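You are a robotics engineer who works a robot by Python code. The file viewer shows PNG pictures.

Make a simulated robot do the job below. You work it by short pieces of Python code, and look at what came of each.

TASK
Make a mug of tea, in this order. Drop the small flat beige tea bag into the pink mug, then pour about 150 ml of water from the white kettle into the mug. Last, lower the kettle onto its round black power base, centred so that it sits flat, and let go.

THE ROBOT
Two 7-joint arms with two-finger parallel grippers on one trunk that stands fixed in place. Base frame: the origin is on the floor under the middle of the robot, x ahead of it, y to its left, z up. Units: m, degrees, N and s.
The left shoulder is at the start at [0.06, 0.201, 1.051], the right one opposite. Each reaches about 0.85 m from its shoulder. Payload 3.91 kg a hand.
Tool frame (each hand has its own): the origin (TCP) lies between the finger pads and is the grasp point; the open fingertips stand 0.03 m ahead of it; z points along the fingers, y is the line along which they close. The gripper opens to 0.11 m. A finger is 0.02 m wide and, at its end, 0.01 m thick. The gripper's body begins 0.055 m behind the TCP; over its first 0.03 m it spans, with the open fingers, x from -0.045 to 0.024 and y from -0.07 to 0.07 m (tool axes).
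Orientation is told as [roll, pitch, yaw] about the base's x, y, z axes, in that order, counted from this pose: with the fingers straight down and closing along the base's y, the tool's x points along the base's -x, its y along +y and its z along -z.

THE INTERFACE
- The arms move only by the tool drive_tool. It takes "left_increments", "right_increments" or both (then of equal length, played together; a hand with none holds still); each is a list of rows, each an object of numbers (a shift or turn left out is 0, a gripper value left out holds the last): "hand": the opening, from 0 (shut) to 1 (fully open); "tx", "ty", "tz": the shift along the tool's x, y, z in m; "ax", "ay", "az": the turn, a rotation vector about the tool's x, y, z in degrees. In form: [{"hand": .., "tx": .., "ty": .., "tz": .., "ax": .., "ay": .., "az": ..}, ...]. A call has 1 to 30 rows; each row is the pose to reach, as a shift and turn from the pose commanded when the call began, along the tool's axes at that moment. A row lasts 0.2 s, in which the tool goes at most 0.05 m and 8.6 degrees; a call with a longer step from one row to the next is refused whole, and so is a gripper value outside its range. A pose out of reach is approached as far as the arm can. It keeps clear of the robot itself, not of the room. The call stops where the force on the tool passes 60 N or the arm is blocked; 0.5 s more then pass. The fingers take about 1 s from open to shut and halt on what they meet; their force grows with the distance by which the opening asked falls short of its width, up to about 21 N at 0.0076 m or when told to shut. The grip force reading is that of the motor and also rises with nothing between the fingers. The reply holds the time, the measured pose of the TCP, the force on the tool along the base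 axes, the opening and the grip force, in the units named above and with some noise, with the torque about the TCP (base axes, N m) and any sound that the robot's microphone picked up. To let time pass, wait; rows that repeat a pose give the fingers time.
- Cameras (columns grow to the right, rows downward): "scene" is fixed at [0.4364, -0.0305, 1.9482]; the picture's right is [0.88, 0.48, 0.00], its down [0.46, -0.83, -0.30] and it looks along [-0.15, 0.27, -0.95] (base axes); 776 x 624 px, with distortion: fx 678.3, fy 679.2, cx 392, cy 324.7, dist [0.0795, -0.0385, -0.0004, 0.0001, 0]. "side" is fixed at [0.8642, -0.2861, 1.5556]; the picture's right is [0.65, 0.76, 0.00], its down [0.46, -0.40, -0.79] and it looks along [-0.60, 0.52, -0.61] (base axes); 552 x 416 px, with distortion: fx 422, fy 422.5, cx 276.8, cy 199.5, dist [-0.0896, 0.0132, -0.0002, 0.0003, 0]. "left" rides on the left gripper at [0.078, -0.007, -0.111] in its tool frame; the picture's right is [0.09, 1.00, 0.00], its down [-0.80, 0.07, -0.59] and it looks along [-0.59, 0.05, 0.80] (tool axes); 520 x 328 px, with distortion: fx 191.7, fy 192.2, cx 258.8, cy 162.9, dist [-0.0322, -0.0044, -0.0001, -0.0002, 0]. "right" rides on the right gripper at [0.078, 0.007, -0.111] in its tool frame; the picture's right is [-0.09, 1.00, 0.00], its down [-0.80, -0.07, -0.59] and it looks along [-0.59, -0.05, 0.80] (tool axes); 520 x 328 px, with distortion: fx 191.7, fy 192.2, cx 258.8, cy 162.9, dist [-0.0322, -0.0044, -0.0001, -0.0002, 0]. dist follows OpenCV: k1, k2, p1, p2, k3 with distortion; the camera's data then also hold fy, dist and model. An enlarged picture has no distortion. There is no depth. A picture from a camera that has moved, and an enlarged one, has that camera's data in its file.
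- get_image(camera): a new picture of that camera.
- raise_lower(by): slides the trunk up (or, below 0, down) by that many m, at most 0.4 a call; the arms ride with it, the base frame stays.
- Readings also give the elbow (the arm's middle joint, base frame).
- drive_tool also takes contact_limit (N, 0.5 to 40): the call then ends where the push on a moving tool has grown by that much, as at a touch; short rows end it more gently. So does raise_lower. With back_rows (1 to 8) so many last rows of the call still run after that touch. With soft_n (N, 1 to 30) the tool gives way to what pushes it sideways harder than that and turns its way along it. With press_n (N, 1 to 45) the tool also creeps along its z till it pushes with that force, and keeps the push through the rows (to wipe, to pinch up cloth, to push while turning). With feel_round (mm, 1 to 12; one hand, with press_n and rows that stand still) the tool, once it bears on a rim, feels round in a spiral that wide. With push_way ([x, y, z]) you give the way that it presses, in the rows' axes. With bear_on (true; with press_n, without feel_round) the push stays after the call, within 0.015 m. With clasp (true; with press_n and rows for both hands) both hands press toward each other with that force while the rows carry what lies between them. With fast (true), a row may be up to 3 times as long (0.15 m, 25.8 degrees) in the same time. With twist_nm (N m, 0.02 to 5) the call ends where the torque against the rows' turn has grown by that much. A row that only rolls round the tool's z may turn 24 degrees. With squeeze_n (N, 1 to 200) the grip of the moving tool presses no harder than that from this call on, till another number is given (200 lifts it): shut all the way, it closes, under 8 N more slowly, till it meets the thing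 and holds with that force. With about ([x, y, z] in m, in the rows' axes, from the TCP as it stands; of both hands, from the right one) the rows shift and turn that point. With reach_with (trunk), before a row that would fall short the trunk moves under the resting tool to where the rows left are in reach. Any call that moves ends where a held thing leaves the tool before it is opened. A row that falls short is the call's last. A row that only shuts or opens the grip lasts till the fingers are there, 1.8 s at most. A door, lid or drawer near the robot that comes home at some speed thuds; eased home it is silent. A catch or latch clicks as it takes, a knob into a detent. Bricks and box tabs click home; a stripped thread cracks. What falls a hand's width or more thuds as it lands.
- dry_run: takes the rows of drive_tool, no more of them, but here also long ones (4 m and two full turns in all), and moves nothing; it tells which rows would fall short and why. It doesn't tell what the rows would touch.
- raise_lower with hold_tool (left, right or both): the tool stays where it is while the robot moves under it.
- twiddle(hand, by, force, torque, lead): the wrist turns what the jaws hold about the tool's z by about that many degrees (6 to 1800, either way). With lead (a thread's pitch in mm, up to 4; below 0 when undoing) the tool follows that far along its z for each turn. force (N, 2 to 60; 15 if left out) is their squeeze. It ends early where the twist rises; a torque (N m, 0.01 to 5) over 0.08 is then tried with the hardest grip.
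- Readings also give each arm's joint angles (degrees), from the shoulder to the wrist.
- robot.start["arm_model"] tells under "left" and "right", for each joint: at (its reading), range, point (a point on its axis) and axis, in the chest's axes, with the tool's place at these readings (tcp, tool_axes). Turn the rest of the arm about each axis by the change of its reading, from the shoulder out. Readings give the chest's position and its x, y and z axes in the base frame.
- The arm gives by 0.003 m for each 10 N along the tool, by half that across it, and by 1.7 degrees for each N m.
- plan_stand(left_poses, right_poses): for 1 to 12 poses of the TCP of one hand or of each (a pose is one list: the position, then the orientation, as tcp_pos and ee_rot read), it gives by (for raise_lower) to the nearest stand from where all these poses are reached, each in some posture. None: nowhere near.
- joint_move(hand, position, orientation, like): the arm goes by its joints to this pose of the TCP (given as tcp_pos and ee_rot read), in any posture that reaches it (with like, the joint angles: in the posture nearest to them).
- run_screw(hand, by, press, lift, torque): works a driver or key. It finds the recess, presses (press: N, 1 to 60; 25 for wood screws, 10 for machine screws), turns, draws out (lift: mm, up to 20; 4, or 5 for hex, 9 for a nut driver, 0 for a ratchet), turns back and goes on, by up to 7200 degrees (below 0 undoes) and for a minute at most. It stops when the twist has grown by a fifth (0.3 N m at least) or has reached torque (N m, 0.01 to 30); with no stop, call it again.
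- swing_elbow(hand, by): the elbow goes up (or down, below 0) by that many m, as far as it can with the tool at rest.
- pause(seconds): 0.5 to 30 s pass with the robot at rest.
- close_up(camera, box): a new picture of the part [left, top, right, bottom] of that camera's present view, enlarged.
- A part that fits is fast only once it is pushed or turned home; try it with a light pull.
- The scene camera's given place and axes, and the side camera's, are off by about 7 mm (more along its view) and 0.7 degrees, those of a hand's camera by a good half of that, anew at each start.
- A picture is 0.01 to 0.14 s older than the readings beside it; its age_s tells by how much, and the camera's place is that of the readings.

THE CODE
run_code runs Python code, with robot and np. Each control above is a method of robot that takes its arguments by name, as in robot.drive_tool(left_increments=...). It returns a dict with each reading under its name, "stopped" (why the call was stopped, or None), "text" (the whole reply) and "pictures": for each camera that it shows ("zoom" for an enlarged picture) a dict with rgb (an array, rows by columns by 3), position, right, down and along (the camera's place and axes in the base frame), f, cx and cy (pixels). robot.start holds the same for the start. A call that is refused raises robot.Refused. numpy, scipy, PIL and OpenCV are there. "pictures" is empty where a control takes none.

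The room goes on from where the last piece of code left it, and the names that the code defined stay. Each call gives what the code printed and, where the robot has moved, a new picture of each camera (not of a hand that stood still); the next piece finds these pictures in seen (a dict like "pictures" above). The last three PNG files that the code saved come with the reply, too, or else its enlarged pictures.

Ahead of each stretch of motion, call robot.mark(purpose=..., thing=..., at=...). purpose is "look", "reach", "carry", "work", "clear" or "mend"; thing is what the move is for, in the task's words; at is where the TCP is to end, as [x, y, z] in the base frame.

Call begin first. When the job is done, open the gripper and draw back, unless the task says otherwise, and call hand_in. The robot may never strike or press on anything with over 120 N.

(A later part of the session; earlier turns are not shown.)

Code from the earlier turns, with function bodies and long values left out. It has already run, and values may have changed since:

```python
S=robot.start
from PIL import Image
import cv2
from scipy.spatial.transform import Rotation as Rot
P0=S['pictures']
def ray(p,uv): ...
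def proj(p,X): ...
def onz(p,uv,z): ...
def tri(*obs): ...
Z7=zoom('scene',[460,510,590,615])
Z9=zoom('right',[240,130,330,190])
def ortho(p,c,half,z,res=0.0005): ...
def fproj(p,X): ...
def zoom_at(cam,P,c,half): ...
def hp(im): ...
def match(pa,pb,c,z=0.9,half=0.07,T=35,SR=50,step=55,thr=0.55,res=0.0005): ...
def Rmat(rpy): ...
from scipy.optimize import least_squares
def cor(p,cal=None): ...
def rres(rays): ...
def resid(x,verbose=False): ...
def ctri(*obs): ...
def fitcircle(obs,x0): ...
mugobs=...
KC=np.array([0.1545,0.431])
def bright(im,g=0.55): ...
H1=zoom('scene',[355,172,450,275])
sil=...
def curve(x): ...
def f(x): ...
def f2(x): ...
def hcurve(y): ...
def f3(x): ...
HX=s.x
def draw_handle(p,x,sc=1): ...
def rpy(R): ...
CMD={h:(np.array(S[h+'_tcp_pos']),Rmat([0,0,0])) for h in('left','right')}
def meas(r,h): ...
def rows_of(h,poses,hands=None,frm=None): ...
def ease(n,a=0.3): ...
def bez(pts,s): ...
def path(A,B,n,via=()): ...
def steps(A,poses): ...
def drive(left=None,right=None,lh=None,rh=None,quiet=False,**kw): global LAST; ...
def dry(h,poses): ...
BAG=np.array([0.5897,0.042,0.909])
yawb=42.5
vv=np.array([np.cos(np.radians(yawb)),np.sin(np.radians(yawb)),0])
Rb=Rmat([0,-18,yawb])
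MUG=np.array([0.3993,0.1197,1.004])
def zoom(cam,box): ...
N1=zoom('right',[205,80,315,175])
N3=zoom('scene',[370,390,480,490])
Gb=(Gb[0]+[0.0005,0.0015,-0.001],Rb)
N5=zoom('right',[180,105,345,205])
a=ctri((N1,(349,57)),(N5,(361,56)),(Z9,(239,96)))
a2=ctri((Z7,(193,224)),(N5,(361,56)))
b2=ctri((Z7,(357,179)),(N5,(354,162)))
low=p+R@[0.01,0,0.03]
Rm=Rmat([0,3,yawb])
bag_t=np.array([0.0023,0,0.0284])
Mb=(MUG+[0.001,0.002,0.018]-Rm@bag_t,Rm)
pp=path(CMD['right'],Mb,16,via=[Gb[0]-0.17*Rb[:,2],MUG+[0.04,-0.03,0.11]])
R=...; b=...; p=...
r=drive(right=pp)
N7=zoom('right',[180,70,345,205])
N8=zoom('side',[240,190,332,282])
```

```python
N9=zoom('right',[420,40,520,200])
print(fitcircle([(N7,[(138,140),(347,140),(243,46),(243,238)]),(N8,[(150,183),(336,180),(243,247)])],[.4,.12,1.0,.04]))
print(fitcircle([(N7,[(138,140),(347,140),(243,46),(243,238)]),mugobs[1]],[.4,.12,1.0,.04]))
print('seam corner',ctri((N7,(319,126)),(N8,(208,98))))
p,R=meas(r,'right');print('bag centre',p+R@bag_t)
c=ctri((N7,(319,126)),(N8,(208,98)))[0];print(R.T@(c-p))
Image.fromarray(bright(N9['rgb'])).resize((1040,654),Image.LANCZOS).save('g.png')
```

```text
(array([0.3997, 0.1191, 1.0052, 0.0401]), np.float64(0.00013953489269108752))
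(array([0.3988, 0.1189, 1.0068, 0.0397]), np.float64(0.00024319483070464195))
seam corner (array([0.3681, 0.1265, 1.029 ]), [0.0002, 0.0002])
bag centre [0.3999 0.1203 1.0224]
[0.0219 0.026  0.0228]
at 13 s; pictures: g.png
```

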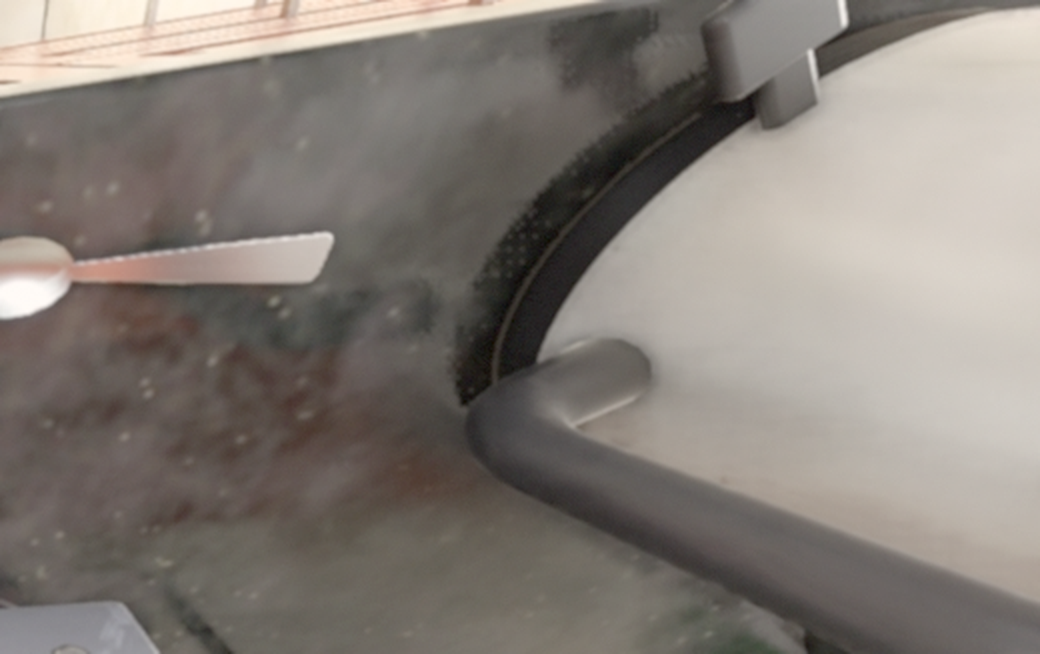

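```python
N10=zoom('right',[455,110,520,235])
Db=(Mb[0]+[-0.0003,-0.001,-0.010],Rm)
robot.mark(purpose='carry',thing='tea bag',at=Db[0].tolist())
pp=path(CMD['right'],Db,3)
r=drive(right=pp+[Db,Db,Db],rh=[None]*4+[0.64,0.64])
N11=zoom('right',[180,60,345,195])
Image.fromarray(bright(N10['rgb'])).resize((1040,654),Image.LANCZOS).save('g.png');Image.fromarray(N11['rgb']).save('h1.png')
```

```text
t: 15.1
left_tcp_pos: [0.317, 0.3665, 1.2919]
left_ee_rot: [-0.1, 0.1, -0.1]
left_ft_force: [-0.1, -0.5, -0.9]
left_mean force: [0.03, -0.11, 0.07]
left_torque: [0.0, 0.0, 0.01]
left_opening: 0.1099
left_finger_force: 0.0
left_joint angles: [12.3, -4.1, 10.9, 67.6, -21.2, 114.4, -10.6]
left_elbow: [0.0349, 0.311, 1.3688]
right_tcp_pos: [0.4021, 0.1212, 1.0428]
right_ee_rot: [0.1, 3.0, 42.4]
right_ft_force: [0.0, 0.6, 0.4]
right_mean force: [-0.03, -0.03, -0.11]
right_torque: [0.01, 0.04, 0.01]
right_opening: 0.0708
right_finger_force: 0.1
right_joint angles: [-38.7, 47.2, 14.5, 74.7, -23.0, 79.3, 16.8]
right_elbow: [0.2509, -0.1342, 1.3205]
right joints allow a turn about the tool's z of: [210.0, -210.0]
trunk travel left (down, up): [-0.495, 0.095]
chest position: [0.0014, 0.0014, 1.0508]
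chest axes: [[1.0, 0.0, -0.0014], [0.0, 1.0, -0.0011], [0.0014, 0.0011, 1.0]]
at 15 s; pictures: scene, right, side, g.png, h1.png
```

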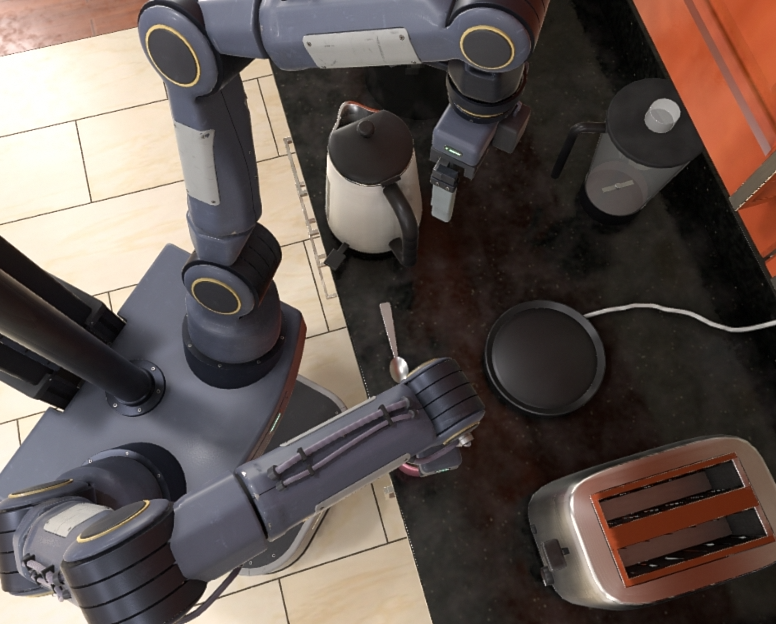

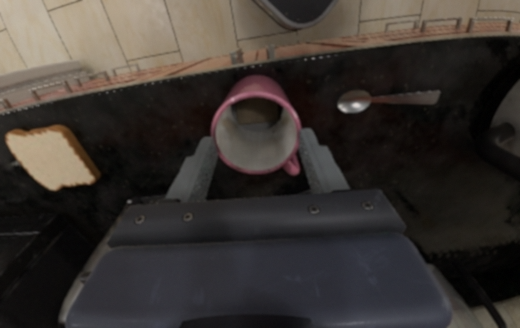

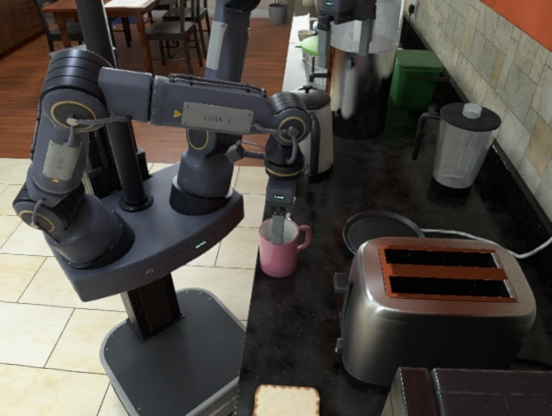

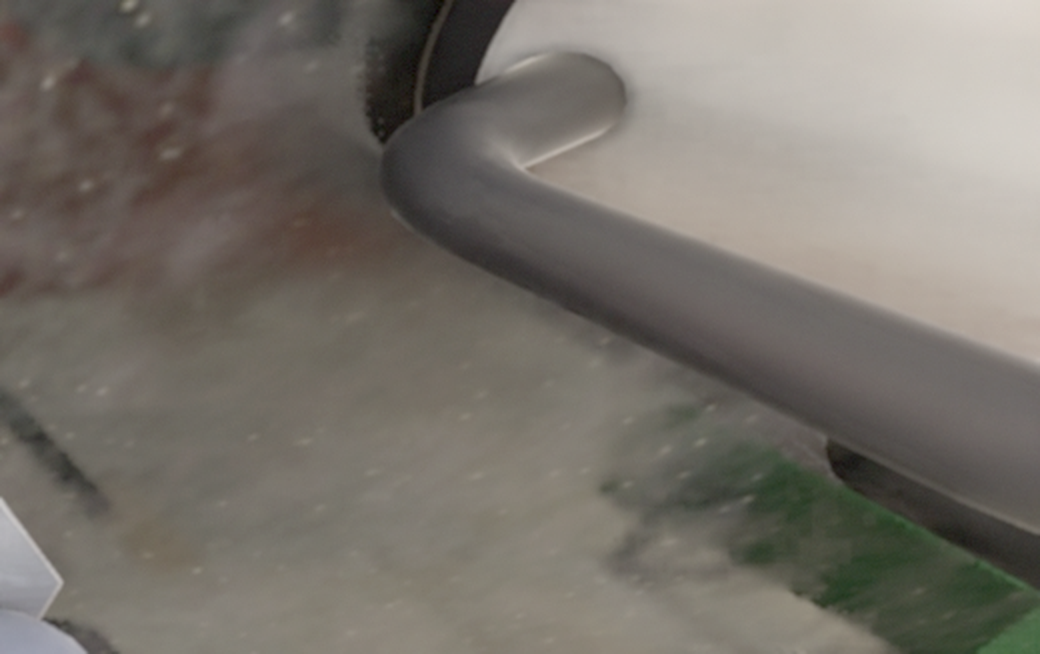

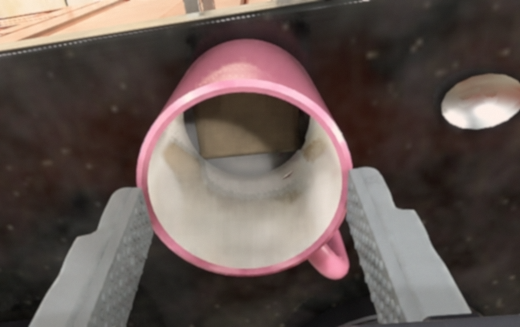

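```python
sil[0]=(H1,np.delete(sil[0][1],[6,7],0)) if len(sil[0][1])==22 else sil[0]
sil2=sil+[(N10,np.array([(545,55),(470,86),(405,122),(381,175),(410,228),(500,278),(650,348),(820,433),(1030,533),(600,200),(750,260),(900,314),(1035,362),(570,149),(610,128)])/2)]
rays_=[ray(cor(p),uv) for p,pts in sil2 for uv in pts]
s=least_squares(f3,HX,x_scale=0.01,loss='soft_l1');HX=s.x;print(np.degrees(s.x[0]),s.x[1:],s.fun.std())
HC=hcurve(HX[4:]);print(HC[:300:15])
from scipy.optimize import linprog,brentq
rw=lambda z:0.0785-(z-0.9257)*0.104-0.001
def place(p,gw=0.0,gp=0.0):
    a=np.array([-np.cos(np.radians(p)),-np.sin(np.radians(p))]);b=np.array([a[1],-a[0]])
    tcp=lambda zc:np.array([rw(zc)+gw,zc])-0.03*a-0.01*b
    obs=np.vstack([HC[:330],[[0.0615,1.107]]]);rad=np.r_[np.full(330,0.012),0.004]
    def gap(zc,full=False):
        d=obs-tcp(zc);x=d@b;z=d@a+0.055;dx=x-np.clip(x,-.024,.024)
        g=np.where(z>0,np.hypot(dx,z),np.where(dx==0,z,np.abs(dx)))-rad;i=np.argmin(g)
        if full:
            c=tcp(zc)+np.clip(x[i],-.024,.024)*b-0.055*a;n=obs[i]-c;return c,n/np.linalg.norm(n)
        return g[i]-gp
    zs=np.arange(1.08,0.97,-0.0005);zc=next((z for z in zs if gap(z)<0),None)
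    if zc is None: return None
    t=tcp(zc);d=HC-t;ins=np.where((np.abs(d@b)<0.01)&(d@a<0.03))[0]
    return dict(tcp=t,a=a,b=b,pin=[HC[ins[0]],HC[ins[-1]]],wall=(np.array([rw(zc),zc]),np.array([-0.995,-0.104])),palm=gap(zc,True))
def cap(g,tilt,mu=1.0,mu2=0.0,use=('wall','palm')):
    t=np.radians(tilt);com=np.array([-0.025*np.sin(t),0.97+0.02*np.sin(t)**4]);gd=np.array([-np.sin(t),-np.cos(t)])
    w=lambda c,f:[f[0],f[1],c[0]*f[1]-(c[1]-1)*f[0]]
    cols=[w(com,gd)];n=16
    for c in g['pin']: cols+=[w(c,(np.cos(a),np.sin(a))) for a in np.arange(n)*2*np.pi/n]
    for k in use:
        c,nn=g[k];tt=np.array([-nn[1],nn[0]]);cols+=[w(c,nn+mu2*tt),w(c,nn-mu2*tt)]
    A=np.array(cols).T;U=np.zeros((2,A.shape[1]));U[0,1:1+n]=1;U[1,1+n:1+2*n]=1
    c=np.zeros(A.shape[1]);c[0]=-1
    s=linprog(c,U,[21*mu]*2,A,np.zeros(3),bounds=(0,200));return round(s.x[0],1)
for p in range(30,91,5):
    g=place(p)
    if g is None: continue
    print(p,g['tcp'],'pinch z',np.round([(q-g['tcp'])@g['a'] for q in g['pin']],3),'palm x',round((g['palm'][0]-g['tcp'])@g['b'],3),'up',cap(g,0),cap(g,0,mu2=.5),'pour',cap(g,87,use=()),cap(g,87),cap(g,87,mu2=.5))
```

```text
-35.07755529897423 [ 0.0116  0.0109 -0.0001  0.1219  0.1291  1.0909  0.9591  0.0358  0.0337
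  0.027   0.0317  1.0848  0.9443] 1.15351121351175
[[0.058  1.0848]
 [0.0616 1.0851]
 [0.0651 1.0854]
 [0.0687 1.0858]
 [0.0722 1.0861]
 [0.0758 1.0865]
 [0.0793 1.0868]
 [0.0829 1.0872]
 [0.0862 1.0875]
 [0.0947 1.0878]
 [0.1021 1.0869]
 [0.1084 1.0848]
 [0.1136 1.0815]
 [0.1177 1.0771]
 [0.1208 1.0715]
 [0.1228 1.0647]
 [0.1237 1.0573]
 [0.1242 1.0489]
 [0.1247 1.0405]
 [0.1251 1.0321]]
35 [0.0979 1.03  ] pinch z [-0.038 -0.026] palm x 0.024 up 7.0 16.5 pour 7.7 14.5 16.2
40 [0.0967 1.0351] pinch z [-0.041 -0.028] palm x 0.02 up 9.0 18.4 pour 6.9 11.3 13.1
45 [0.0955 1.0386] pinch z [-0.043 -0.031] palm x 0.015 up 11.1 20.4 pour 6.1 8.4 10.2
50 [0.0941 1.0416] pinch z [-0.043 -0.034] palm x 0.01 up 13.1 22.5 pour 5.5 5.7 7.8
55 [0.0926 1.0438] pinch z [-0.043 -0.037] palm x 0.006 up 14.9 24.5 pour 4.9 4.9 5.7
60 [0.0909 1.045 ] pinch z [-0.042 -0.04 ] palm x 0.002 up 16.9 26.4 pour 4.6 4.6 4.6
65 [0.0891 1.046 ] pinch z [-0.041 -0.042] palm x -0.001 up 18.7 28.0 pour 4.5 4.5 4.5
70 [0.0871 1.0468] pinch z [-0.04  -0.043] palm x -0.005 up 20.4 29.5 pour 4.4 4.4 4.4
75 [0.0851 1.0469] pinch z [-0.039 -0.043] palm x -0.008 up 22.0 30.9 pour 4.5 4.5 4.5
80 [0.0829 1.0463] pinch z [-0.039 -0.043] palm x -0.01 up 23.5 32.2 pour 4.5 4.5 4.5
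85 [0.0797 1.054 ] pinch z [-0.031 -0.035] palm x 0.023 up 23.5 31.4 pour 4.5 9.8 11.6
90 [0.0771 1.0555] pinch z [-0.03  -0.032] palm x 0.016 up 24.5 31.9 pour 4.4 7.1 10.1
at 15 s; pictures: none, as the robot has not moved
```

```python
def plane(p,a,b):
    o,d1=ray(cor(p),a);_,d2=ray(cor(p),b);n=np.cross(d1,d2);n/=np.linalg.norm(n);return n,n@o
n2,c2=plane(P0['side'],(480,0),(551,52))
for uv in[(632,0),(776,295)]:
    o,d=ray(cor(P0['scene']),uv);print('cabinet edge',o+d*(c2-n2@o)/(n2@d))
AM=S['arm_model'];CH=np.array([0.0015,0.001,1.051])
def fk(h,q,full=False):
    m=AM[h];R=np.eye(3);t=np.zeros(3);P=[];A=[]
    for i in range(7):
        p=np.array(m['point'][i]);a=np.array(m['axis'][i]);P.append(R@p+t+CH);A.append(R@a)
        Ri=Rot.from_rotvec(a*np.radians(q[i]-m['at'][i])).as_matrix();t=R@(p-Ri@p)+t;R=R@Ri
    T=R@np.array(m['tcp'])+t+CH;Rt=R@np.array(m['tool_axes']).T
    return (T,Rt,np.array(P),np.array(A)) if full else (T,Rt)
def ik(h,q,pose,it=30):
    q=np.array(q,float);lim=np.array(AM[h]['range'])
    for _ in range(it):
        T,R,P,A=fk(h,q,True);e=np.r_[pose[0]-T,0.3*Rot.from_matrix(pose[1]@R.T).as_rotvec()]
        if np.linalg.norm(e)<1e-4: break
        J=np.vstack([np.cross(A,T-P).T,0.3*A.T]);dq=J.T@np.linalg.solve(J@J.T+1e-4*np.eye(6),e)
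        q=np.clip(q+np.degrees(dq),lim[:,0],lim[:,1])
    return q,np.linalg.norm(e)
ZC=0.9097
# kettle frame: origin bottom centre, x to the spout, z up
def Rk(al,tilt): return Rot.from_euler('ZY',[al,tilt],degrees=True).as_matrix()
def grasp_in_k(p,rt,zt):
    c,s_=np.cos(np.radians(p)),np.sin(np.radians(p));z=np.array([c,0,-s_]);x=np.array([s_,0,c])
    return np.array([-rt,0,zt-ZC]),np.stack([x,np.cross(z,x),z],1)
def tool_of(K,g): return K[0]+K[1]@g[0],K[1]@g[1]
AL0=144.85;K0=(np.r_[KC,ZC],Rk(AL0,0))
g40=place(40);GK=grasp_in_k(40,*g40['tcp'])
LIP=np.array([0.083,0,0.191])
def Kpour(al,tilt,lip): R=Rk(al,tilt);return (np.array(lip)-R@LIP,R)
Gk=tool_of(K0,GK);PGk=(Gk[0]-0.09*Gk[1][:,2],Gk[1]);print(Gk[0],rpy(Gk[1]),PGk[0])
BASE=np.array([0.5036,0.3346,0.924])
for ALP in (265,285):
    dv=np.array([np.cos(np.radians(ALP)),np.sin(np.radians(ALP)),0])
    keys=[PGk,Gk,tool_of((K0[0]+[0,0,.03],K0[1]),GK),tool_of((np.array([.28,.36,.96]),Rk(205,0)),GK),tool_of(Kpour(ALP,0,MUG-0.07*dv+[0,0,.15]),GK),tool_of(Kpour(ALP,45,MUG-0.04*dv+[0,0,.09]),GK),tool_of(Kpour(ALP,75,MUG-0.015*dv+[0,0,.03]),GK),tool_of(Kpour(ALP,95,MUG-0.015*dv+[0,0,.02]),GK),tool_of(Kpour(ALP,45,MUG-0.04*dv+[0,0,.09]),GK),tool_of((BASE+[0,0,.04],Rk(320,0)),GK),tool_of((BASE,Rk(320,0)),GK)]
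    q=LAST['left_joint angles'];A=CMD['left']
    for B in keys:
        for ps in path(A,B,10): q,e=ik('left',q,ps)
        T,R,P,_=fk('left',q,True);print(np.round(q),round(e,3),'elb',np.round(P[3],2),'wr',np.round(P[5],2));A=B
    dry('left',keys)
N12=zoom('side',[295,10,387,95])
```

```text
cabinet edge [0.3985 0.4725 1.4467]
cabinet edge [0.5951 0.272  1.4467]
[0.2336 0.3753 1.0351] [  0.    50.   -35.15] [0.29   0.3356 1.093 ]
[  9.  15.  14. 104. -41. 113. -19.] 0.0 elb [0.15 0.33 1.35] wr [0.42 0.25 1.22]
[ 16.  11.   9. 118. -46.  99. -19.] 0.0 elb [0.12 0.33 1.36] wr [0.36 0.28 1.17]
[ 15.   7.  10. 116. -46. 104. -23.] 0.0 elb [0.1  0.33 1.36] wr [0.36 0.28 1.2 ]
[  3.  36. -37.  64.  -3. 115.  -9.] 0.055 elb [0.26 0.3  1.3 ] wr [0.51 0.47 1.22]
[ 23.  25. -15.  73.  28. 104.  49.] 0.0 elb [0.19 0.36 1.32] wr [0.43 0.52 1.22]
[ -5.   9. -11.  77. -13.  93.  78.] 0.0 elb [0.11 0.31 1.37] wr [0.42 0.35 1.38]
[-26.  11.  -2.  86. -42.  99. 108.] 0.0 elb [0.12 0.29 1.37] wr [0.4  0.16 1.38]
[-37.  21.   1.  86. -54. 111. 119.] 0.0 elb [0.16 0.24 1.37] wr [0.39 0.04 1.35]
[ -5.   9. -11.  77. -13.  93.  78.] 0.0 elb [0.11 0.31 1.37] wr [0.42 0.35 1.38]
[ 19.   6. -25.  99.  43.  64.  75.] 0.0 elb [0.09 0.33 1.36] wr [0.31 0.5  1.22]
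[ 21.   9. -25. 102.  47.  61.  67.] 0.0 elb [0.11 0.33 1.36] wr [0.31 0.5  1.18]
left hand would fall short: row 4, 5, 6, 7, 8, 9 (row 4: joint 6 at its end (1 is at the shoulder); short by 0.031 m and 14.0 degrees; another posture of the arm reaches the last pose; with reach_with the robot looks for a place from which the rows are in reach)
[  9.  15.  14. 104. -41. 113. -19.] 0.0 elb [0.15 0.33 1.35] wr [0.42 0.25 1.22]
[ 16.  11.   9. 118. -46.  99. -19.] 0.0 elb [0.12 0.33 1.36] wr [0.36 0.28 1.17]
[ 15.   7.  10. 116. -46. 104. -23.] 0.0 elb [0.1  0.33 1.36] wr [0.36 0.28 1.2 ]
[  3.  36. -37.  64.  -3. 115.  -9.] 0.055 elb [0.26 0.3  1.3 ] wr [0.51 0.47 1.22]
[ 10.   6. -38.  99.  31.  91.  51.] 0.0 elb [0.09 0.32 1.37] wr [0.29 0.51 1.22]
[-10.  -5. -13.  92. -16.  91. 101.] 0.0 elb [0.03 0.32 1.37] wr [0.34 0.34 1.38]
[-24.   9.   1.  89. -38. 107. 128.] 0.0 elb [0.11 0.3  1.37] wr [0.39 0.16 1.38]
[-55.  26. -29.  81. -40. 115. 127.] 0.003 elb [0.15 0.19 1.38] wr [0.42 0.04 1.35]
[-41.  -7. -40.  92. -20.  93. 105.] 0.0 elb [0.03 0.34 1.36] wr [0.34 0.34 1.38]
[-18.  11. -68.  99.  51.  70.  69.] 0.0 elb [0.12 0.3  1.37] wr [0.31 0.5  1.22]
[-11.  17. -66. 102.  58.  70.  60.] 0.0 elb [0.16 0.29 1.36] wr [0.31 0.5  1.18]
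left hand would fall short: row 4, 5, 6, 7, 8, 9 (row 4: joint 6 at its end (1 is at the shoulder); short by 0.031 m and 14.0 degrees; another posture of the arm reaches the last pose; with reach_with the robot looks for a place from which the rows are in reach)
at 15 s; pictures: scene, side, 094_zoom.png
```

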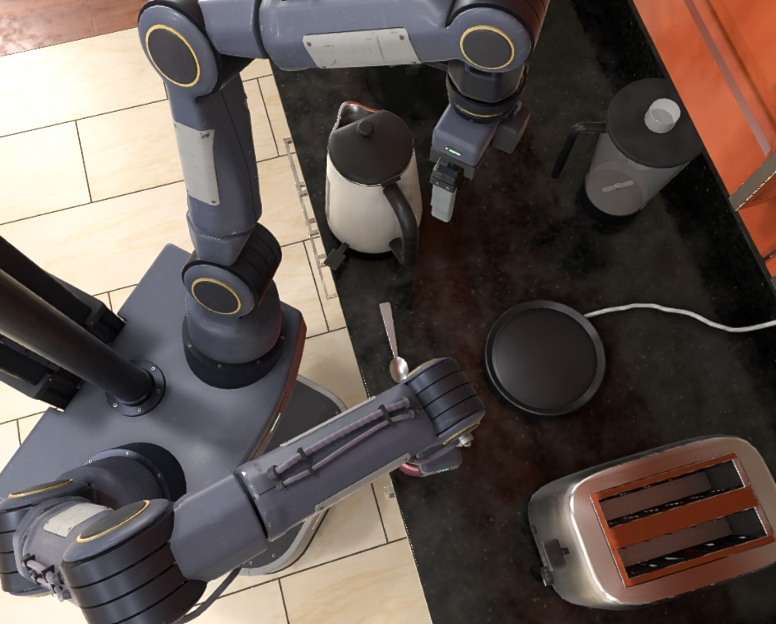

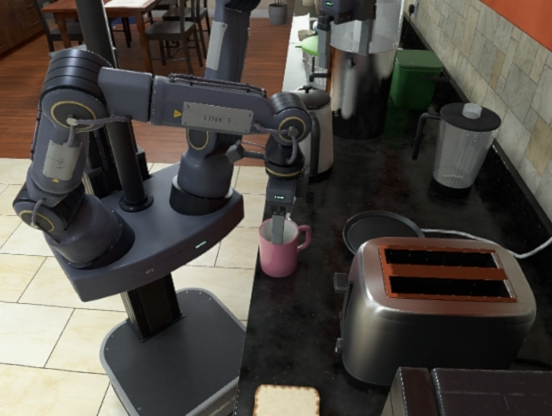

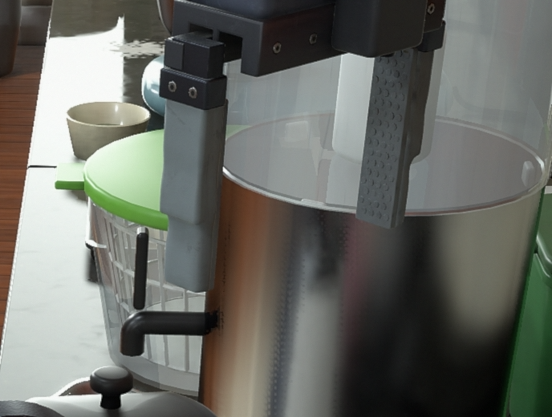

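```python
PARK=(np.array([0.36,-0.15,1.18]),Rmat([0,-20,70]))
robot.mark(purpose='clear',thing='tea bag',at=PARK[0].tolist())
r=robot.raise_lower(by=0.09,hold_tool='left');print(r['text'])
CMD['right']=meas(r,'right');CMD['left']=meas(r,'left')
pp=path(CMD['right'],PARK,10);print(steps(CMD['right'],pp))
d=dry('right',pp)
if 'every row' in d['text'] and r['right_tcp_pos'][2]>1.1:
    r=drive(right=pp,rh=list(0.64+0.36*ease(10)))
    N13=zoom('scene',[370,390,480,490])
```

```text
t: 17.0
left_tcp_pos: [0.3176, 0.3655, 1.2921]
left_ee_rot: [-0.1, 0.2, -0.1]
left_ft_force: [-0.1, 0.2, 0.6]
left_torque: [0.01, 0.04, -0.01]
left_opening: 0.1099
left_finger_force: 0.1
left_joint angles: [15.2, -8.3, 6.9, 88.0, -19.0, 96.9, -11.2]
left_elbow: [0.0116, 0.3036, 1.4618]
right_tcp_pos: [0.4022, 0.1217, 1.1314]
right_ee_rot: [0.1, 3.0, 42.4]
right_ft_force: [0.3, -0.5, 0.2]
right_torque: [-0.01, 0.01, -0.02]
right_opening: 0.0708
right_finger_force: 0.2
right_joint angles: [-38.7, 47.2, 14.5, 74.8, -23.0, 79.1, 16.9]
right_elbow: [0.2572, -0.1318, 1.4092]
trunk travel left (down, up): [-0.585, 0.005]
chest position: [0.0017, 0.0013, 1.1416]
chest axes: [[1.0, 0.0, -0.0013], [0.0, 1.0, -0.0011], [0.0013, 0.0011, 1.0]]
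(np.float64(0.039888541140103324), np.float64(5.110317634938011))
every row is in reach
t: 20.2
left_tcp_pos: [0.3174, 0.3647, 1.2922]
left_ee_rot: [0.0, 0.1, -0.1]
left_ft_force: [0.1, 0.5, 0.4]
left_torque: [0.0, -0.01, -0.01]
left_opening: 0.1099
left_finger_force: 0.1
left_joint angles: [15.2, -8.3, 6.8, 87.8, -19.0, 97.1, -11.3]
left_elbow: [0.0112, 0.3044, 1.4583]
right_tcp_pos: [0.3604, -0.1509, 1.1809]
right_ee_rot: [0.1, -20.0, 70.2]
right_ft_force: [0.4, -0.3, -0.1]
right_torque: [0.02, -0.01, -0.02]
right_opening: 0.1096
right_finger_force: 0.1
right_joint angles: [-0.3, -1.4, 12.8, 112.8, -2.6, 62.5, -57.2]
right_elbow: [0.0517, -0.3171, 1.4572]
right joints allow a turn about the tool's z of: [230.0, -110.0]
trunk travel left (down, up): [-0.585, 0.005]
chest position: [0.0015, 0.0001, 1.1406]
chest axes: [[1.0, 0.0, -0.0009], [0.0, 1.0, -0.0003], [0.0009, 0.0003, 1.0]]
at 20 s; pictures: scene, right, side, 099_zoom.png
```

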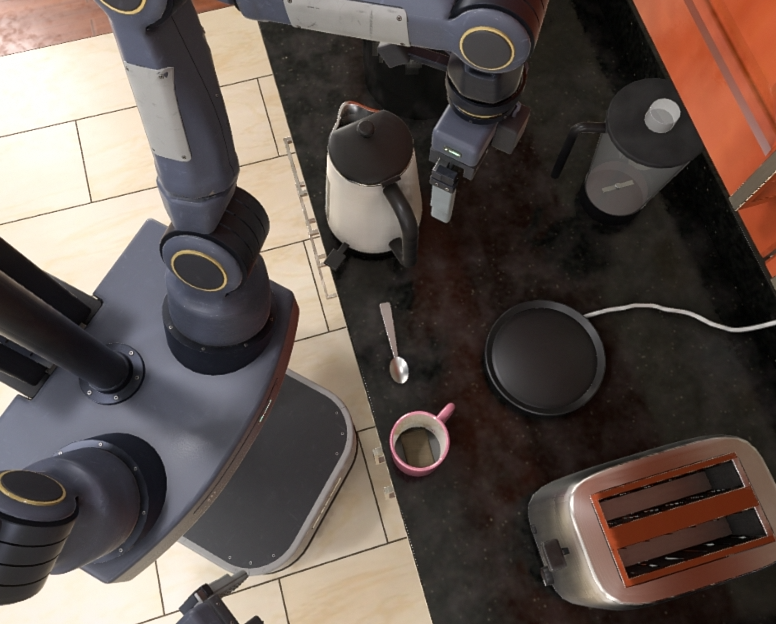

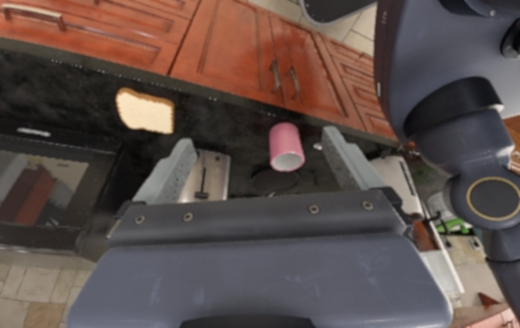

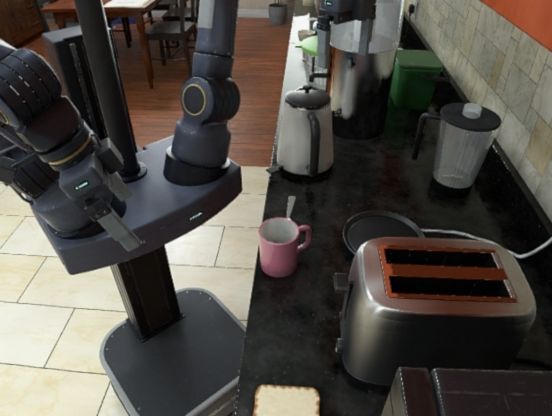

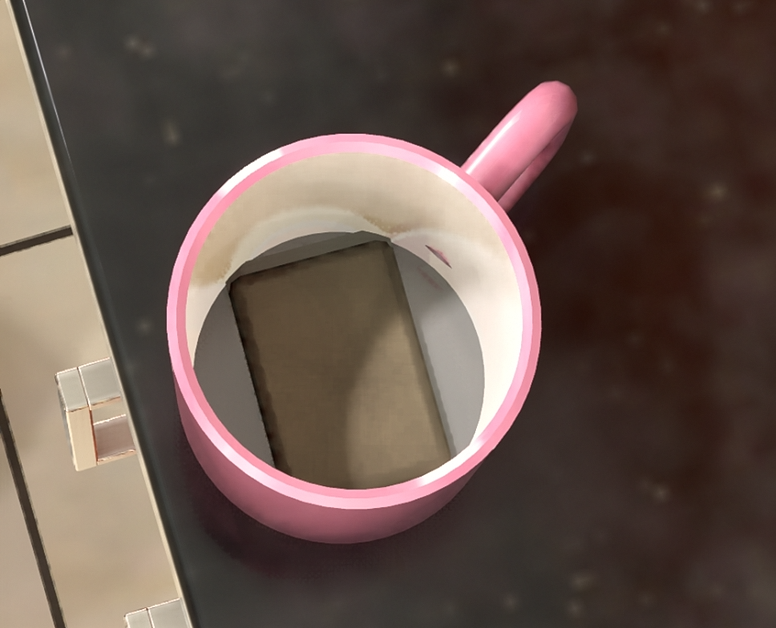

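```python
CH=np.array([0.0015,0.0005,1.141])
MUG=np.array([0.3995,0.1195,1.0045])
q3=cor(N3)
def circ2(pts):
    s=least_squares(lambda x:np.linalg.norm(pts[:,:2]-x[:2],axis=1)-x[2],np.r_[pts[:,:2].mean(0),0.03]);return s.x
print('outer',circ2(np.array([onz(q3,u,1.004) for u in[(167,320),(541,320),(352,133),(355,509)]])))
print('inner',circ2(np.array([onz(q3,u,1.004) for u in[(187,320),(522,320),(352,153),(355,489)]])))
for z in(0.912,0.916,0.92): print(z,circ2(np.array([onz(q3,u,z) for u in[(195,365),(485,380),(338,231),(240,271),(445,276)]])))
print('chest corner',ctri((seen['scene']|{'cam':'scene'},(297,305)),(seen['side']|{'cam':'side'},(241,167))))
PG=39;gg=place(PG);GK=grasp_in_k(PG,*gg['tcp']);print(gg,cap(gg,0,mu2=.8),cap(gg,87,mu2=.8))
Gk=tool_of(K0,GK);PGk=(Gk[0]-0.075*Gk[1][:,2],Gk[1])
ALP=278;dv=np.array([np.cos(np.radians(ALP)),np.sin(np.radians(ALP)),0])
keys=[PGk,Gk,tool_of((K0[0]+[0,0,.03],K0[1]),GK),tool_of((np.array([.21,.40,.95]),Rk(180,0)),GK),tool_of((np.array([.27,.36,.95]),Rk(215,0)),GK),tool_of((np.array([.33,.32,.95]),Rk(250,0)),GK),tool_of(Kpour(ALP,0,MUG-0.085*dv+[0,0,.137]),GK),tool_of(Kpour(ALP,30,MUG-0.035*dv+[0,0,.115]),GK),tool_of(Kpour(ALP,45,MUG-0.02*dv+[0,0,.085]),GK),tool_of(Kpour(ALP,75,MUG-0.015*dv+[0,0,.025]),GK),tool_of(Kpour(ALP,100,MUG-0.015*dv+[0,0,.02]),GK),tool_of(Kpour(ALP,45,MUG-0.02*dv+[0,0,.085]),GK),tool_of((BASE+[0,0,.04],Rk(320,0)),GK),tool_of((BASE,Rk(320,0)),GK)]
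def sim(keys,n=10):
    q=LAST['left_joint angles'];A=CMD['left']
    for B in keys:
        for ps in path(A,B,n): q,e=ik('left',q,ps)
        T,R,P,_=fk('left',q,True);print(np.round(q),round(e,3),'elb',np.round(P[3],2),'wr',np.round(P[5],2),'cab',round(np.hypot(max(0,(0.869-P[5][0]-P[5][1])*.707),max(0,1.447-P[5][2])),3));A=B
sim(keys);dry('left',keys)
N14=zoom('right',[350,140,450,240]);Image.fromarray(bright(N14['rgb'],.8)).resize((1040,654),Image.LANCZOS).save('g.png')
```

```text
outer [0.3993 0.1191 0.04  ]
inner [0.3995 0.119  0.0358]
0.912 [0.3994 0.1199 0.034 ]
0.916 [0.3996 0.1194 0.0338]
0.92 [0.3997 0.1188 0.0337]
chest corner (array([0.1503, 0.2119, 0.9895]), [0.0018, 0.0018])
{'tcp': array([0.097 , 1.0341]), 'a': array([-0.7771, -0.6293]), 'b': array([-0.6293,  0.7771]), 'pin': [array([0.1223, 1.0671]), array([0.1245, 1.0439])], 'wall': (array([0.0674, 1.023 ]), array([-0.995, -0.104])), 'palm': (array([0.1261, 1.0855]), array([-0.7771, -0.6293]))} 23.0 14.3
[ 11.  24.   9. 113. -44.  97. -11.] 0.0 elb [0.2  0.33 1.42] wr [0.41 0.25 1.21] cab 0.278
[ 17.  24.   5. 122. -51.  86.  -9.] 0.0 elb [0.19 0.35 1.42] wr [0.36 0.28 1.16] cab 0.324
[ 16.  20.   6. 121. -49.  90. -12.] 0.0 elb [0.17 0.34 1.43] wr [0.36 0.28 1.19] cab 0.298
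[ 22.  31.   0.  91. -31. 103.  -7.] 0.0 elb [0.22 0.36 1.39] wr [0.47 0.4  1.2 ] cab 0.244
[ 30.  37.  -5.  73.  -9. 110.   8.] 0.0 elb [0.24 0.39 1.36] wr [0.48 0.51 1.2 ] cab 0.244
[ 36.  33.  -9.  76.  14. 103.  28.] 0.0 elb [0.21 0.4  1.37] wr [0.42 0.56 1.2 ] cab 0.244
[ 38.  23. -11.  94.  29.  85.  39.] 0.0 elb [0.16 0.38 1.41] wr [0.34 0.54 1.2 ] cab 0.243
[ 17.   4.  -7. 100.   2.  74.  73.] 0.0 elb [0.08 0.32 1.46] wr [0.36 0.41 1.34] cab 0.124
[  8.   2.  -0. 102. -14.  74.  93.] 0.0 elb [0.07 0.32 1.46] wr [0.37 0.33 1.37] cab 0.139
[-10.  12.  11. 102. -41.  89. 129.] 0.0 elb [0.13 0.3  1.46] wr [0.39 0.16 1.37] cab 0.234
[-25.  30.  13.  93. -51. 113. 144.] 0.0 elb [0.21 0.23 1.44] wr [0.41 0.02 1.35] cab 0.326
[ 10.   2.   2. 102. -14.  74.  93.] 0.0 elb [0.07 0.32 1.46] wr [0.37 0.33 1.37] cab 0.139
[ 37.  15. -11. 105.  51.  56.  58.] 0.0 elb [0.13 0.36 1.43] wr [0.31 0.5  1.22] cab 0.234
[ 39.  20. -10. 107.  55.  54.  51.] 0.0 elb [0.15 0.38 1.42] wr [0.31 0.5  1.18] cab 0.273
every row is in reach
at 20 s; pictures: scene, side, g.png
```

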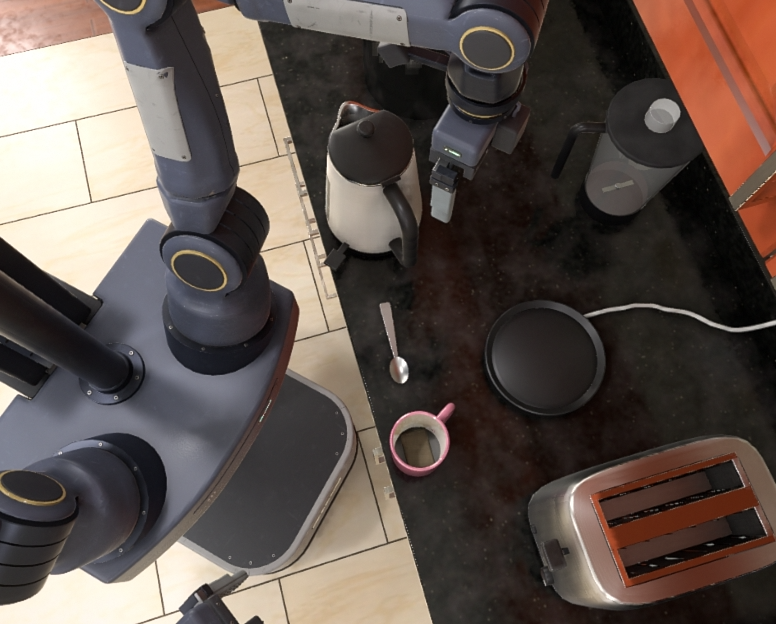

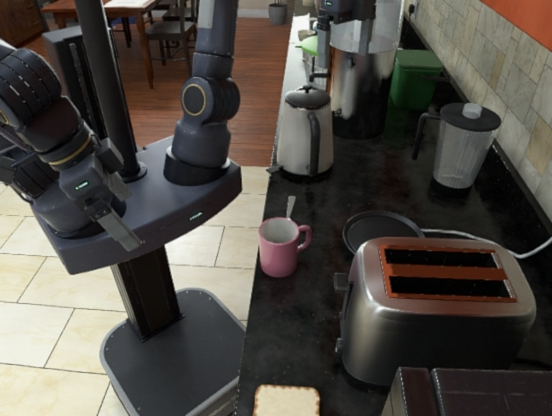

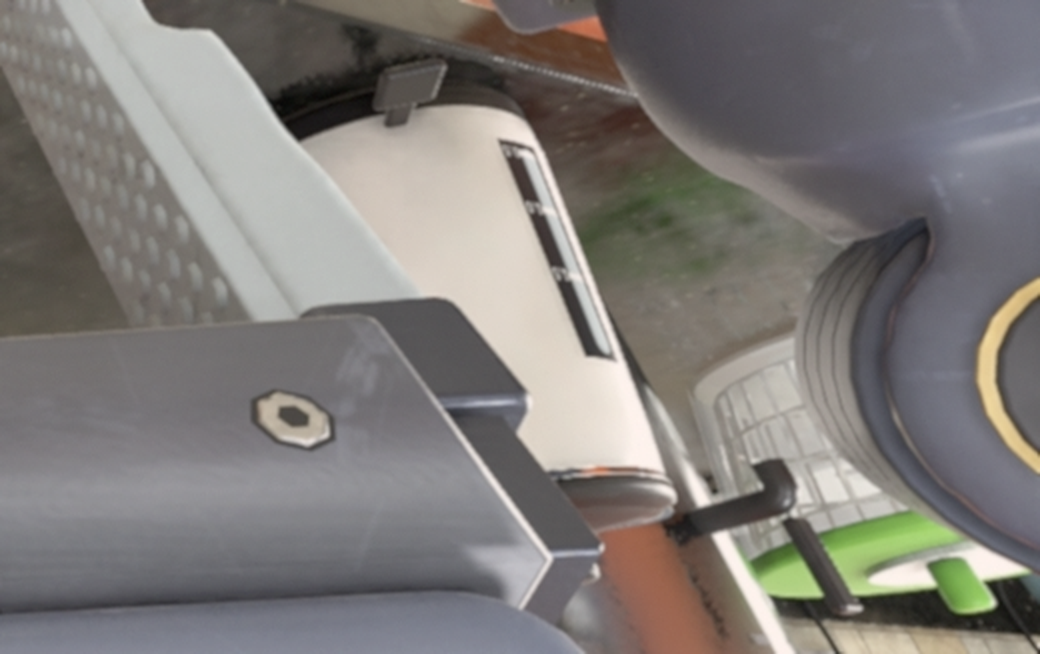

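```python
N15=zoom('right',[390,155,425,200])
im=N15['rgb'];Image.fromarray(im[20:310,170:350]).rotate(180).resize((720,1160),Image.LANCZOS).save('g.png')
```

```text
at 20 s; pictures: g.png
```

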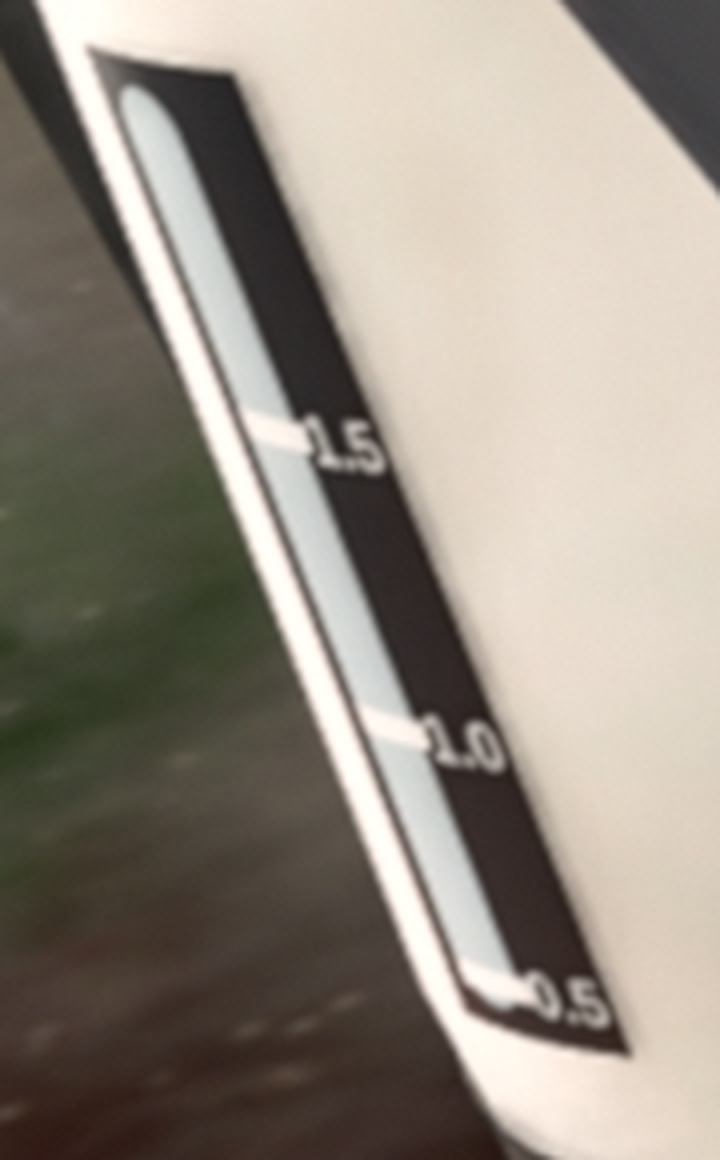

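```python
PGk=(Gk[0]-0.085*Gk[1][:,2],Gk[1])
pp=path(CMD['left'],PGk,13,via=[Gk[0]-0.135*Gk[1][:,2]+[0,0,0.01]]);print(steps(CMD['left'],pp))
d=dry('left',pp)
if 'every row' in d['text']:
    robot.mark(purpose='reach',thing='white kettle',at=Gk[0].tolist())
    r=drive(left=pp,lh=list(1-0.5*ease(13)))
    L1=zoom('left',[130,20,390,200]);L2=zoom('side',[265,75,385,195]);L3=zoom('scene',[330,150,490,310])
    print(PGk[0],rpy(PGk[1]))
```

```text
(np.float64(0.0309676085585315), np.float64(6.711615020442403))
every row is in reach
t: 23.6
left_tcp_pos: [0.287, 0.3358, 1.0875]
left_ee_rot: [0.3, 50.8, -34.6]
left_ft_force: [-0.8, 0.1, 1.8]
left_torque: [-0.03, -0.02, 0.03]
left_opening: 0.0569
left_finger_force: 0.1
left_joint angles: [9.4, 24.1, 8.8, 111.4, -43.2, 98.6, -10.4]
left_elbow: [0.1957, 0.3275, 1.4237]
right_tcp_pos: [0.3607, -0.1512, 1.1814]
right_ee_rot: [0.1, -20.0, 70.2]
right_ft_force: [0.1, 0.5, -0.4]
right_torque: [0.03, 0.0, 0.01]
right_opening: 0.1096
right_finger_force: 0.2
right_joint angles: [-0.3, -1.5, 12.8, 112.7, -2.6, 62.6, -57.2]
right_elbow: [0.0507, -0.3159, 1.4615]
left joints allow a turn about the tool's z of: [170.0, -190.0]
trunk travel left (down, up): [-0.585, 0.005]
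chest position: [0.002, 0.0, 1.1406]
chest axes: [[1.0, 0.0, -0.0013], [0.0, 1.0, -0.0001], [0.0013, 0.0001, 1.0]]
[0.2878 0.3371 1.0876] [ -0.    51.   -35.15]
at 24 s; pictures: scene, left, side, 107_zoom.png, 108_zoom.png, 109_zoom.png
```

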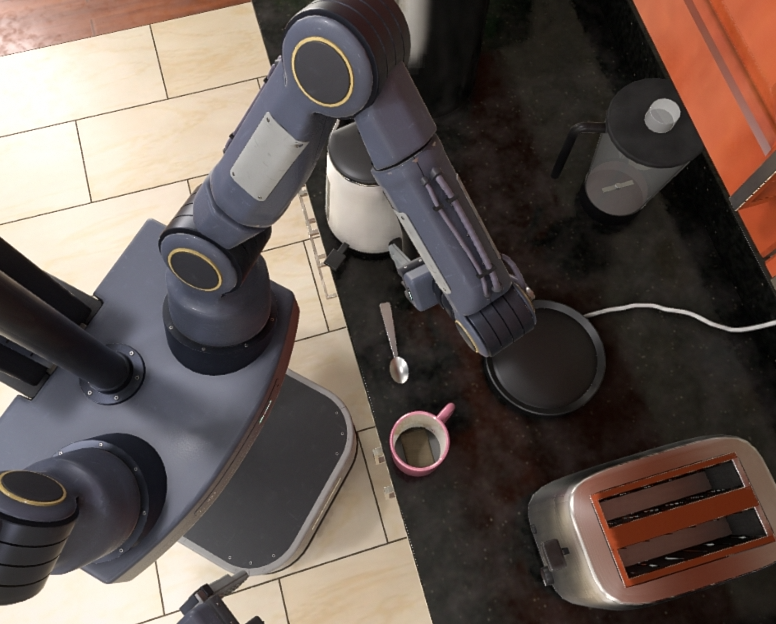

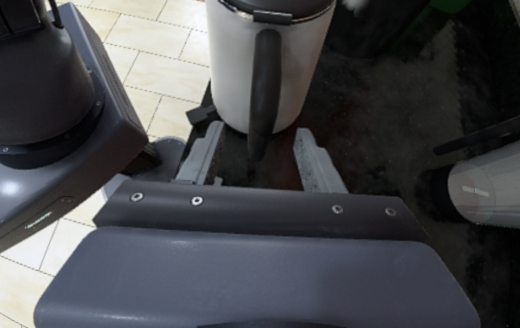

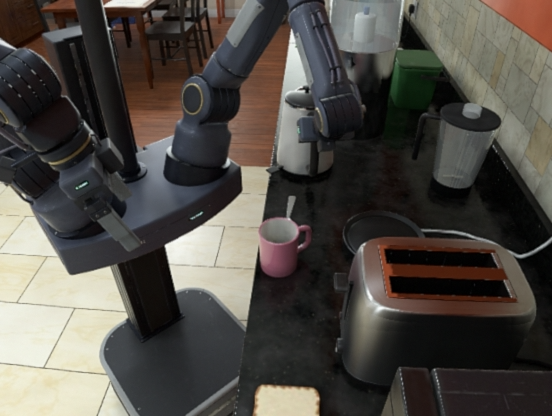

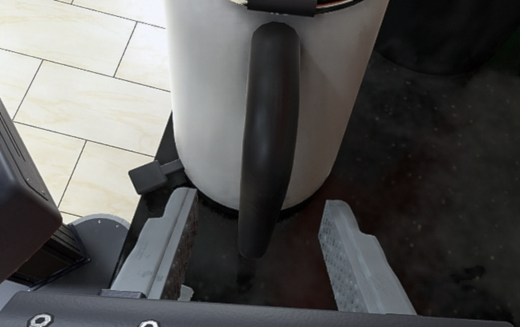

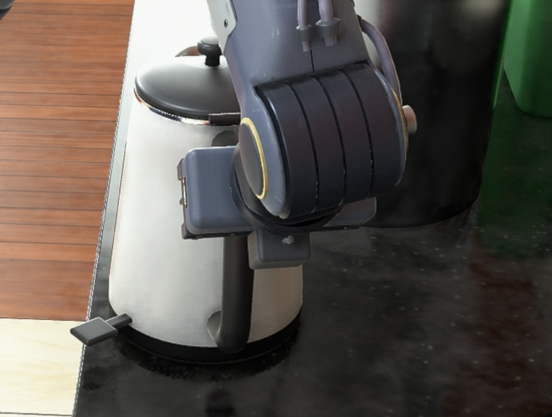

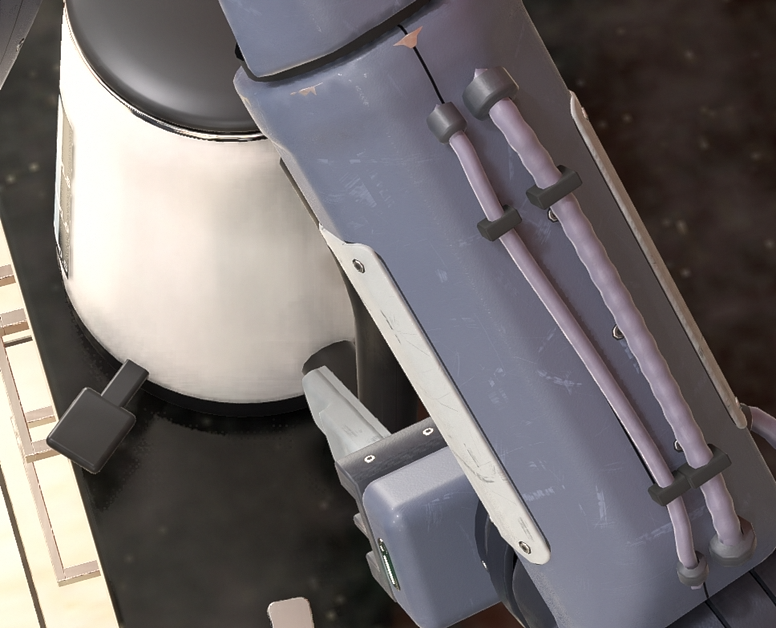

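```python
def kettle_lines():
    ph=np.linspace(0,2*np.pi,90);L=[]
    for r_,z in[(0.0602,1.1013),(0.0785,0.9257),(0.077,0.911)]: L.append(np.stack([r_*np.cos(ph),r_*np.sin(ph),np.full(90,z-ZC)],1))
    c=HC
    for i in range(5,len(c)-2,30):
        tg=c[i+1]-c[i];tg/=np.linalg.norm(tg);n=np.array([-tg[1],0,-tg[0]]);p2=np.linspace(0,2*np.pi,24)[:,None]
        L.append(np.array([-c[i,0],0,c[i,1]-ZC])+np.cos(p2)*0.0116*np.array([0,1,0])+np.sin(p2)*0.0116*n)
    return L
toK=lambda X:K0[1].T@(np.array(X)-K0[0])
KP={'hL':toK([0.1963,0.3843,1.1069]),'hR':toK([0.2135,0.4066,1.1079]),'sw':toK([0.1457,0.3186,0.9338]),'knob':toK([0.1443,0.4369,1.1318]),'lip':LIP}
print(KP)
def overlay(p,K,sc=2,g=0.7):
    q=cor(p);im=cv2.resize(bright(p['rgb'],g),None,fx=sc,fy=sc,interpolation=cv2.INTER_CUBIC)
    for l in kettle_lines(): cv2.polylines(im,[np.int32(sc*(fproj(q,K[0]+l@K[1].T)+.5))],False,(0,255,0),1)
    for k,v in KP.items(): cv2.circle(im,tuple(int(a) for a in sc*(fproj(q,K[0]+K[1]@v)[0]+.5)),3,(255,0,0),-1)
    return Image.fromarray(im)
L4=zoom('left',[150,0,370,170]);overlay(L4,K0).save('g.png')
```

```text
{'hL': array([-0.0611,  0.0141,  0.1972]), 'hR': array([-0.0623, -0.014 ,  0.1982]), 'sw': array([-0.0575,  0.097 ,  0.0241]), 'knob': array([0.0117, 0.001 , 0.2221]), 'lip': array([0.083, 0.   , 0.191])}
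at 24 s; pictures: g.png
```

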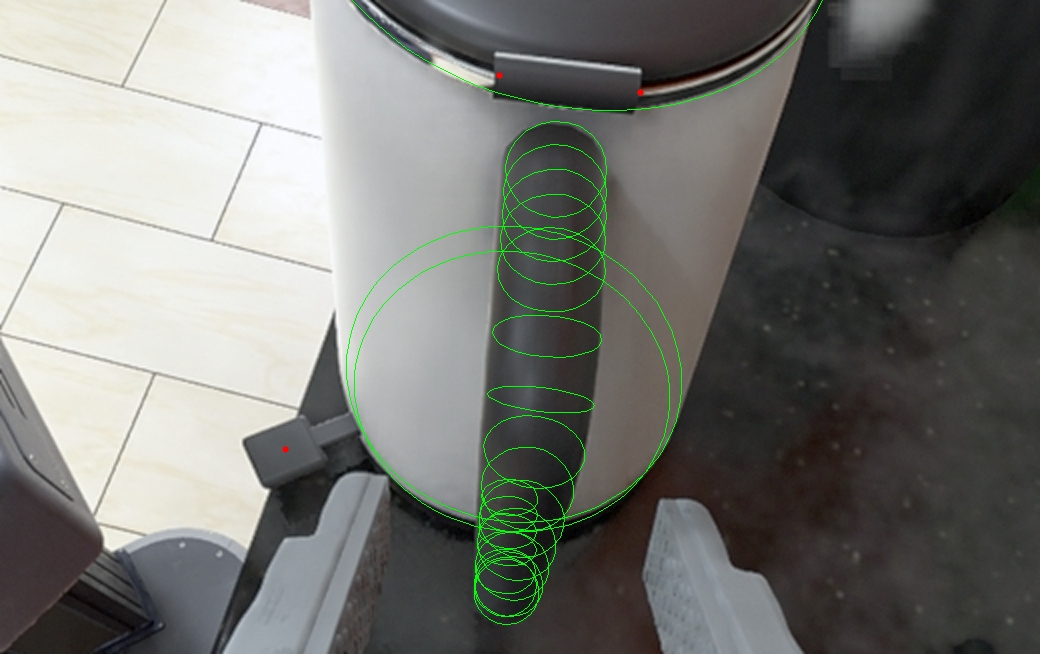

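```python
Gc=(Gk[0]+0.001*Gk[1][:,1]-0.0005*Gk[1][:,2],Gk[1])
pp=path(CMD['left'],Gc,10)
r=drive(left=pp,lh=list(0.5-0.14*ease(10)),contact_limit=3,squeeze_n=200)
p,R=meas(r,'left');print(Gk[1].T@(p-Gk[0]))
L5=zoom('left',[130,10,400,210]);overlay(L5,K0).save('g.png')
L6=zoom('scene',[340,170,470,290]);overlay(L6,K0,1).save('h1.png')
```

```text
t: 27.6
left_tcp_pos: [0.2352, 0.3749, 1.0353]
left_ee_rot: [0.6, 51.1, -34.4]
left_ft_force: [0.1, -0.5, 0.3]
left_torque: [0.03, 0.04, -0.02]
left_opening: 0.0407
left_finger_force: 0.0
left_joint angles: [16.2, 24.1, 4.1, 122.1, -50.6, 85.7, -8.5]
left_elbow: [0.1905, 0.3416, 1.4185]
right_tcp_pos: [0.3607, -0.1511, 1.1814]
right_ee_rot: [0.1, -20.0, 70.2]
right_ft_force: [-0.7, 0.4, -0.3]
right_torque: [0.0, 0.01, 0.0]
right_opening: 0.1096
right_finger_force: 0.1
right_joint angles: [-0.3, -1.5, 12.8, 112.7, -2.6, 62.6, -57.2]
right_elbow: [0.0507, -0.3159, 1.4615]
left joints allow a turn about the tool's z of: [170.0, -190.0]
trunk travel left (down, up): [-0.585, 0.005]
chest position: [0.0019, 0.0001, 1.1406]
chest axes: [[1.0, 0.0, -0.0012], [0.0, 1.0, -0.0002], [0.0012, 0.0002, 1.0]]
[ 0.0001  0.0006 -0.0018]
at 28 s; pictures: scene, left, side, g.png, h1.png
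```

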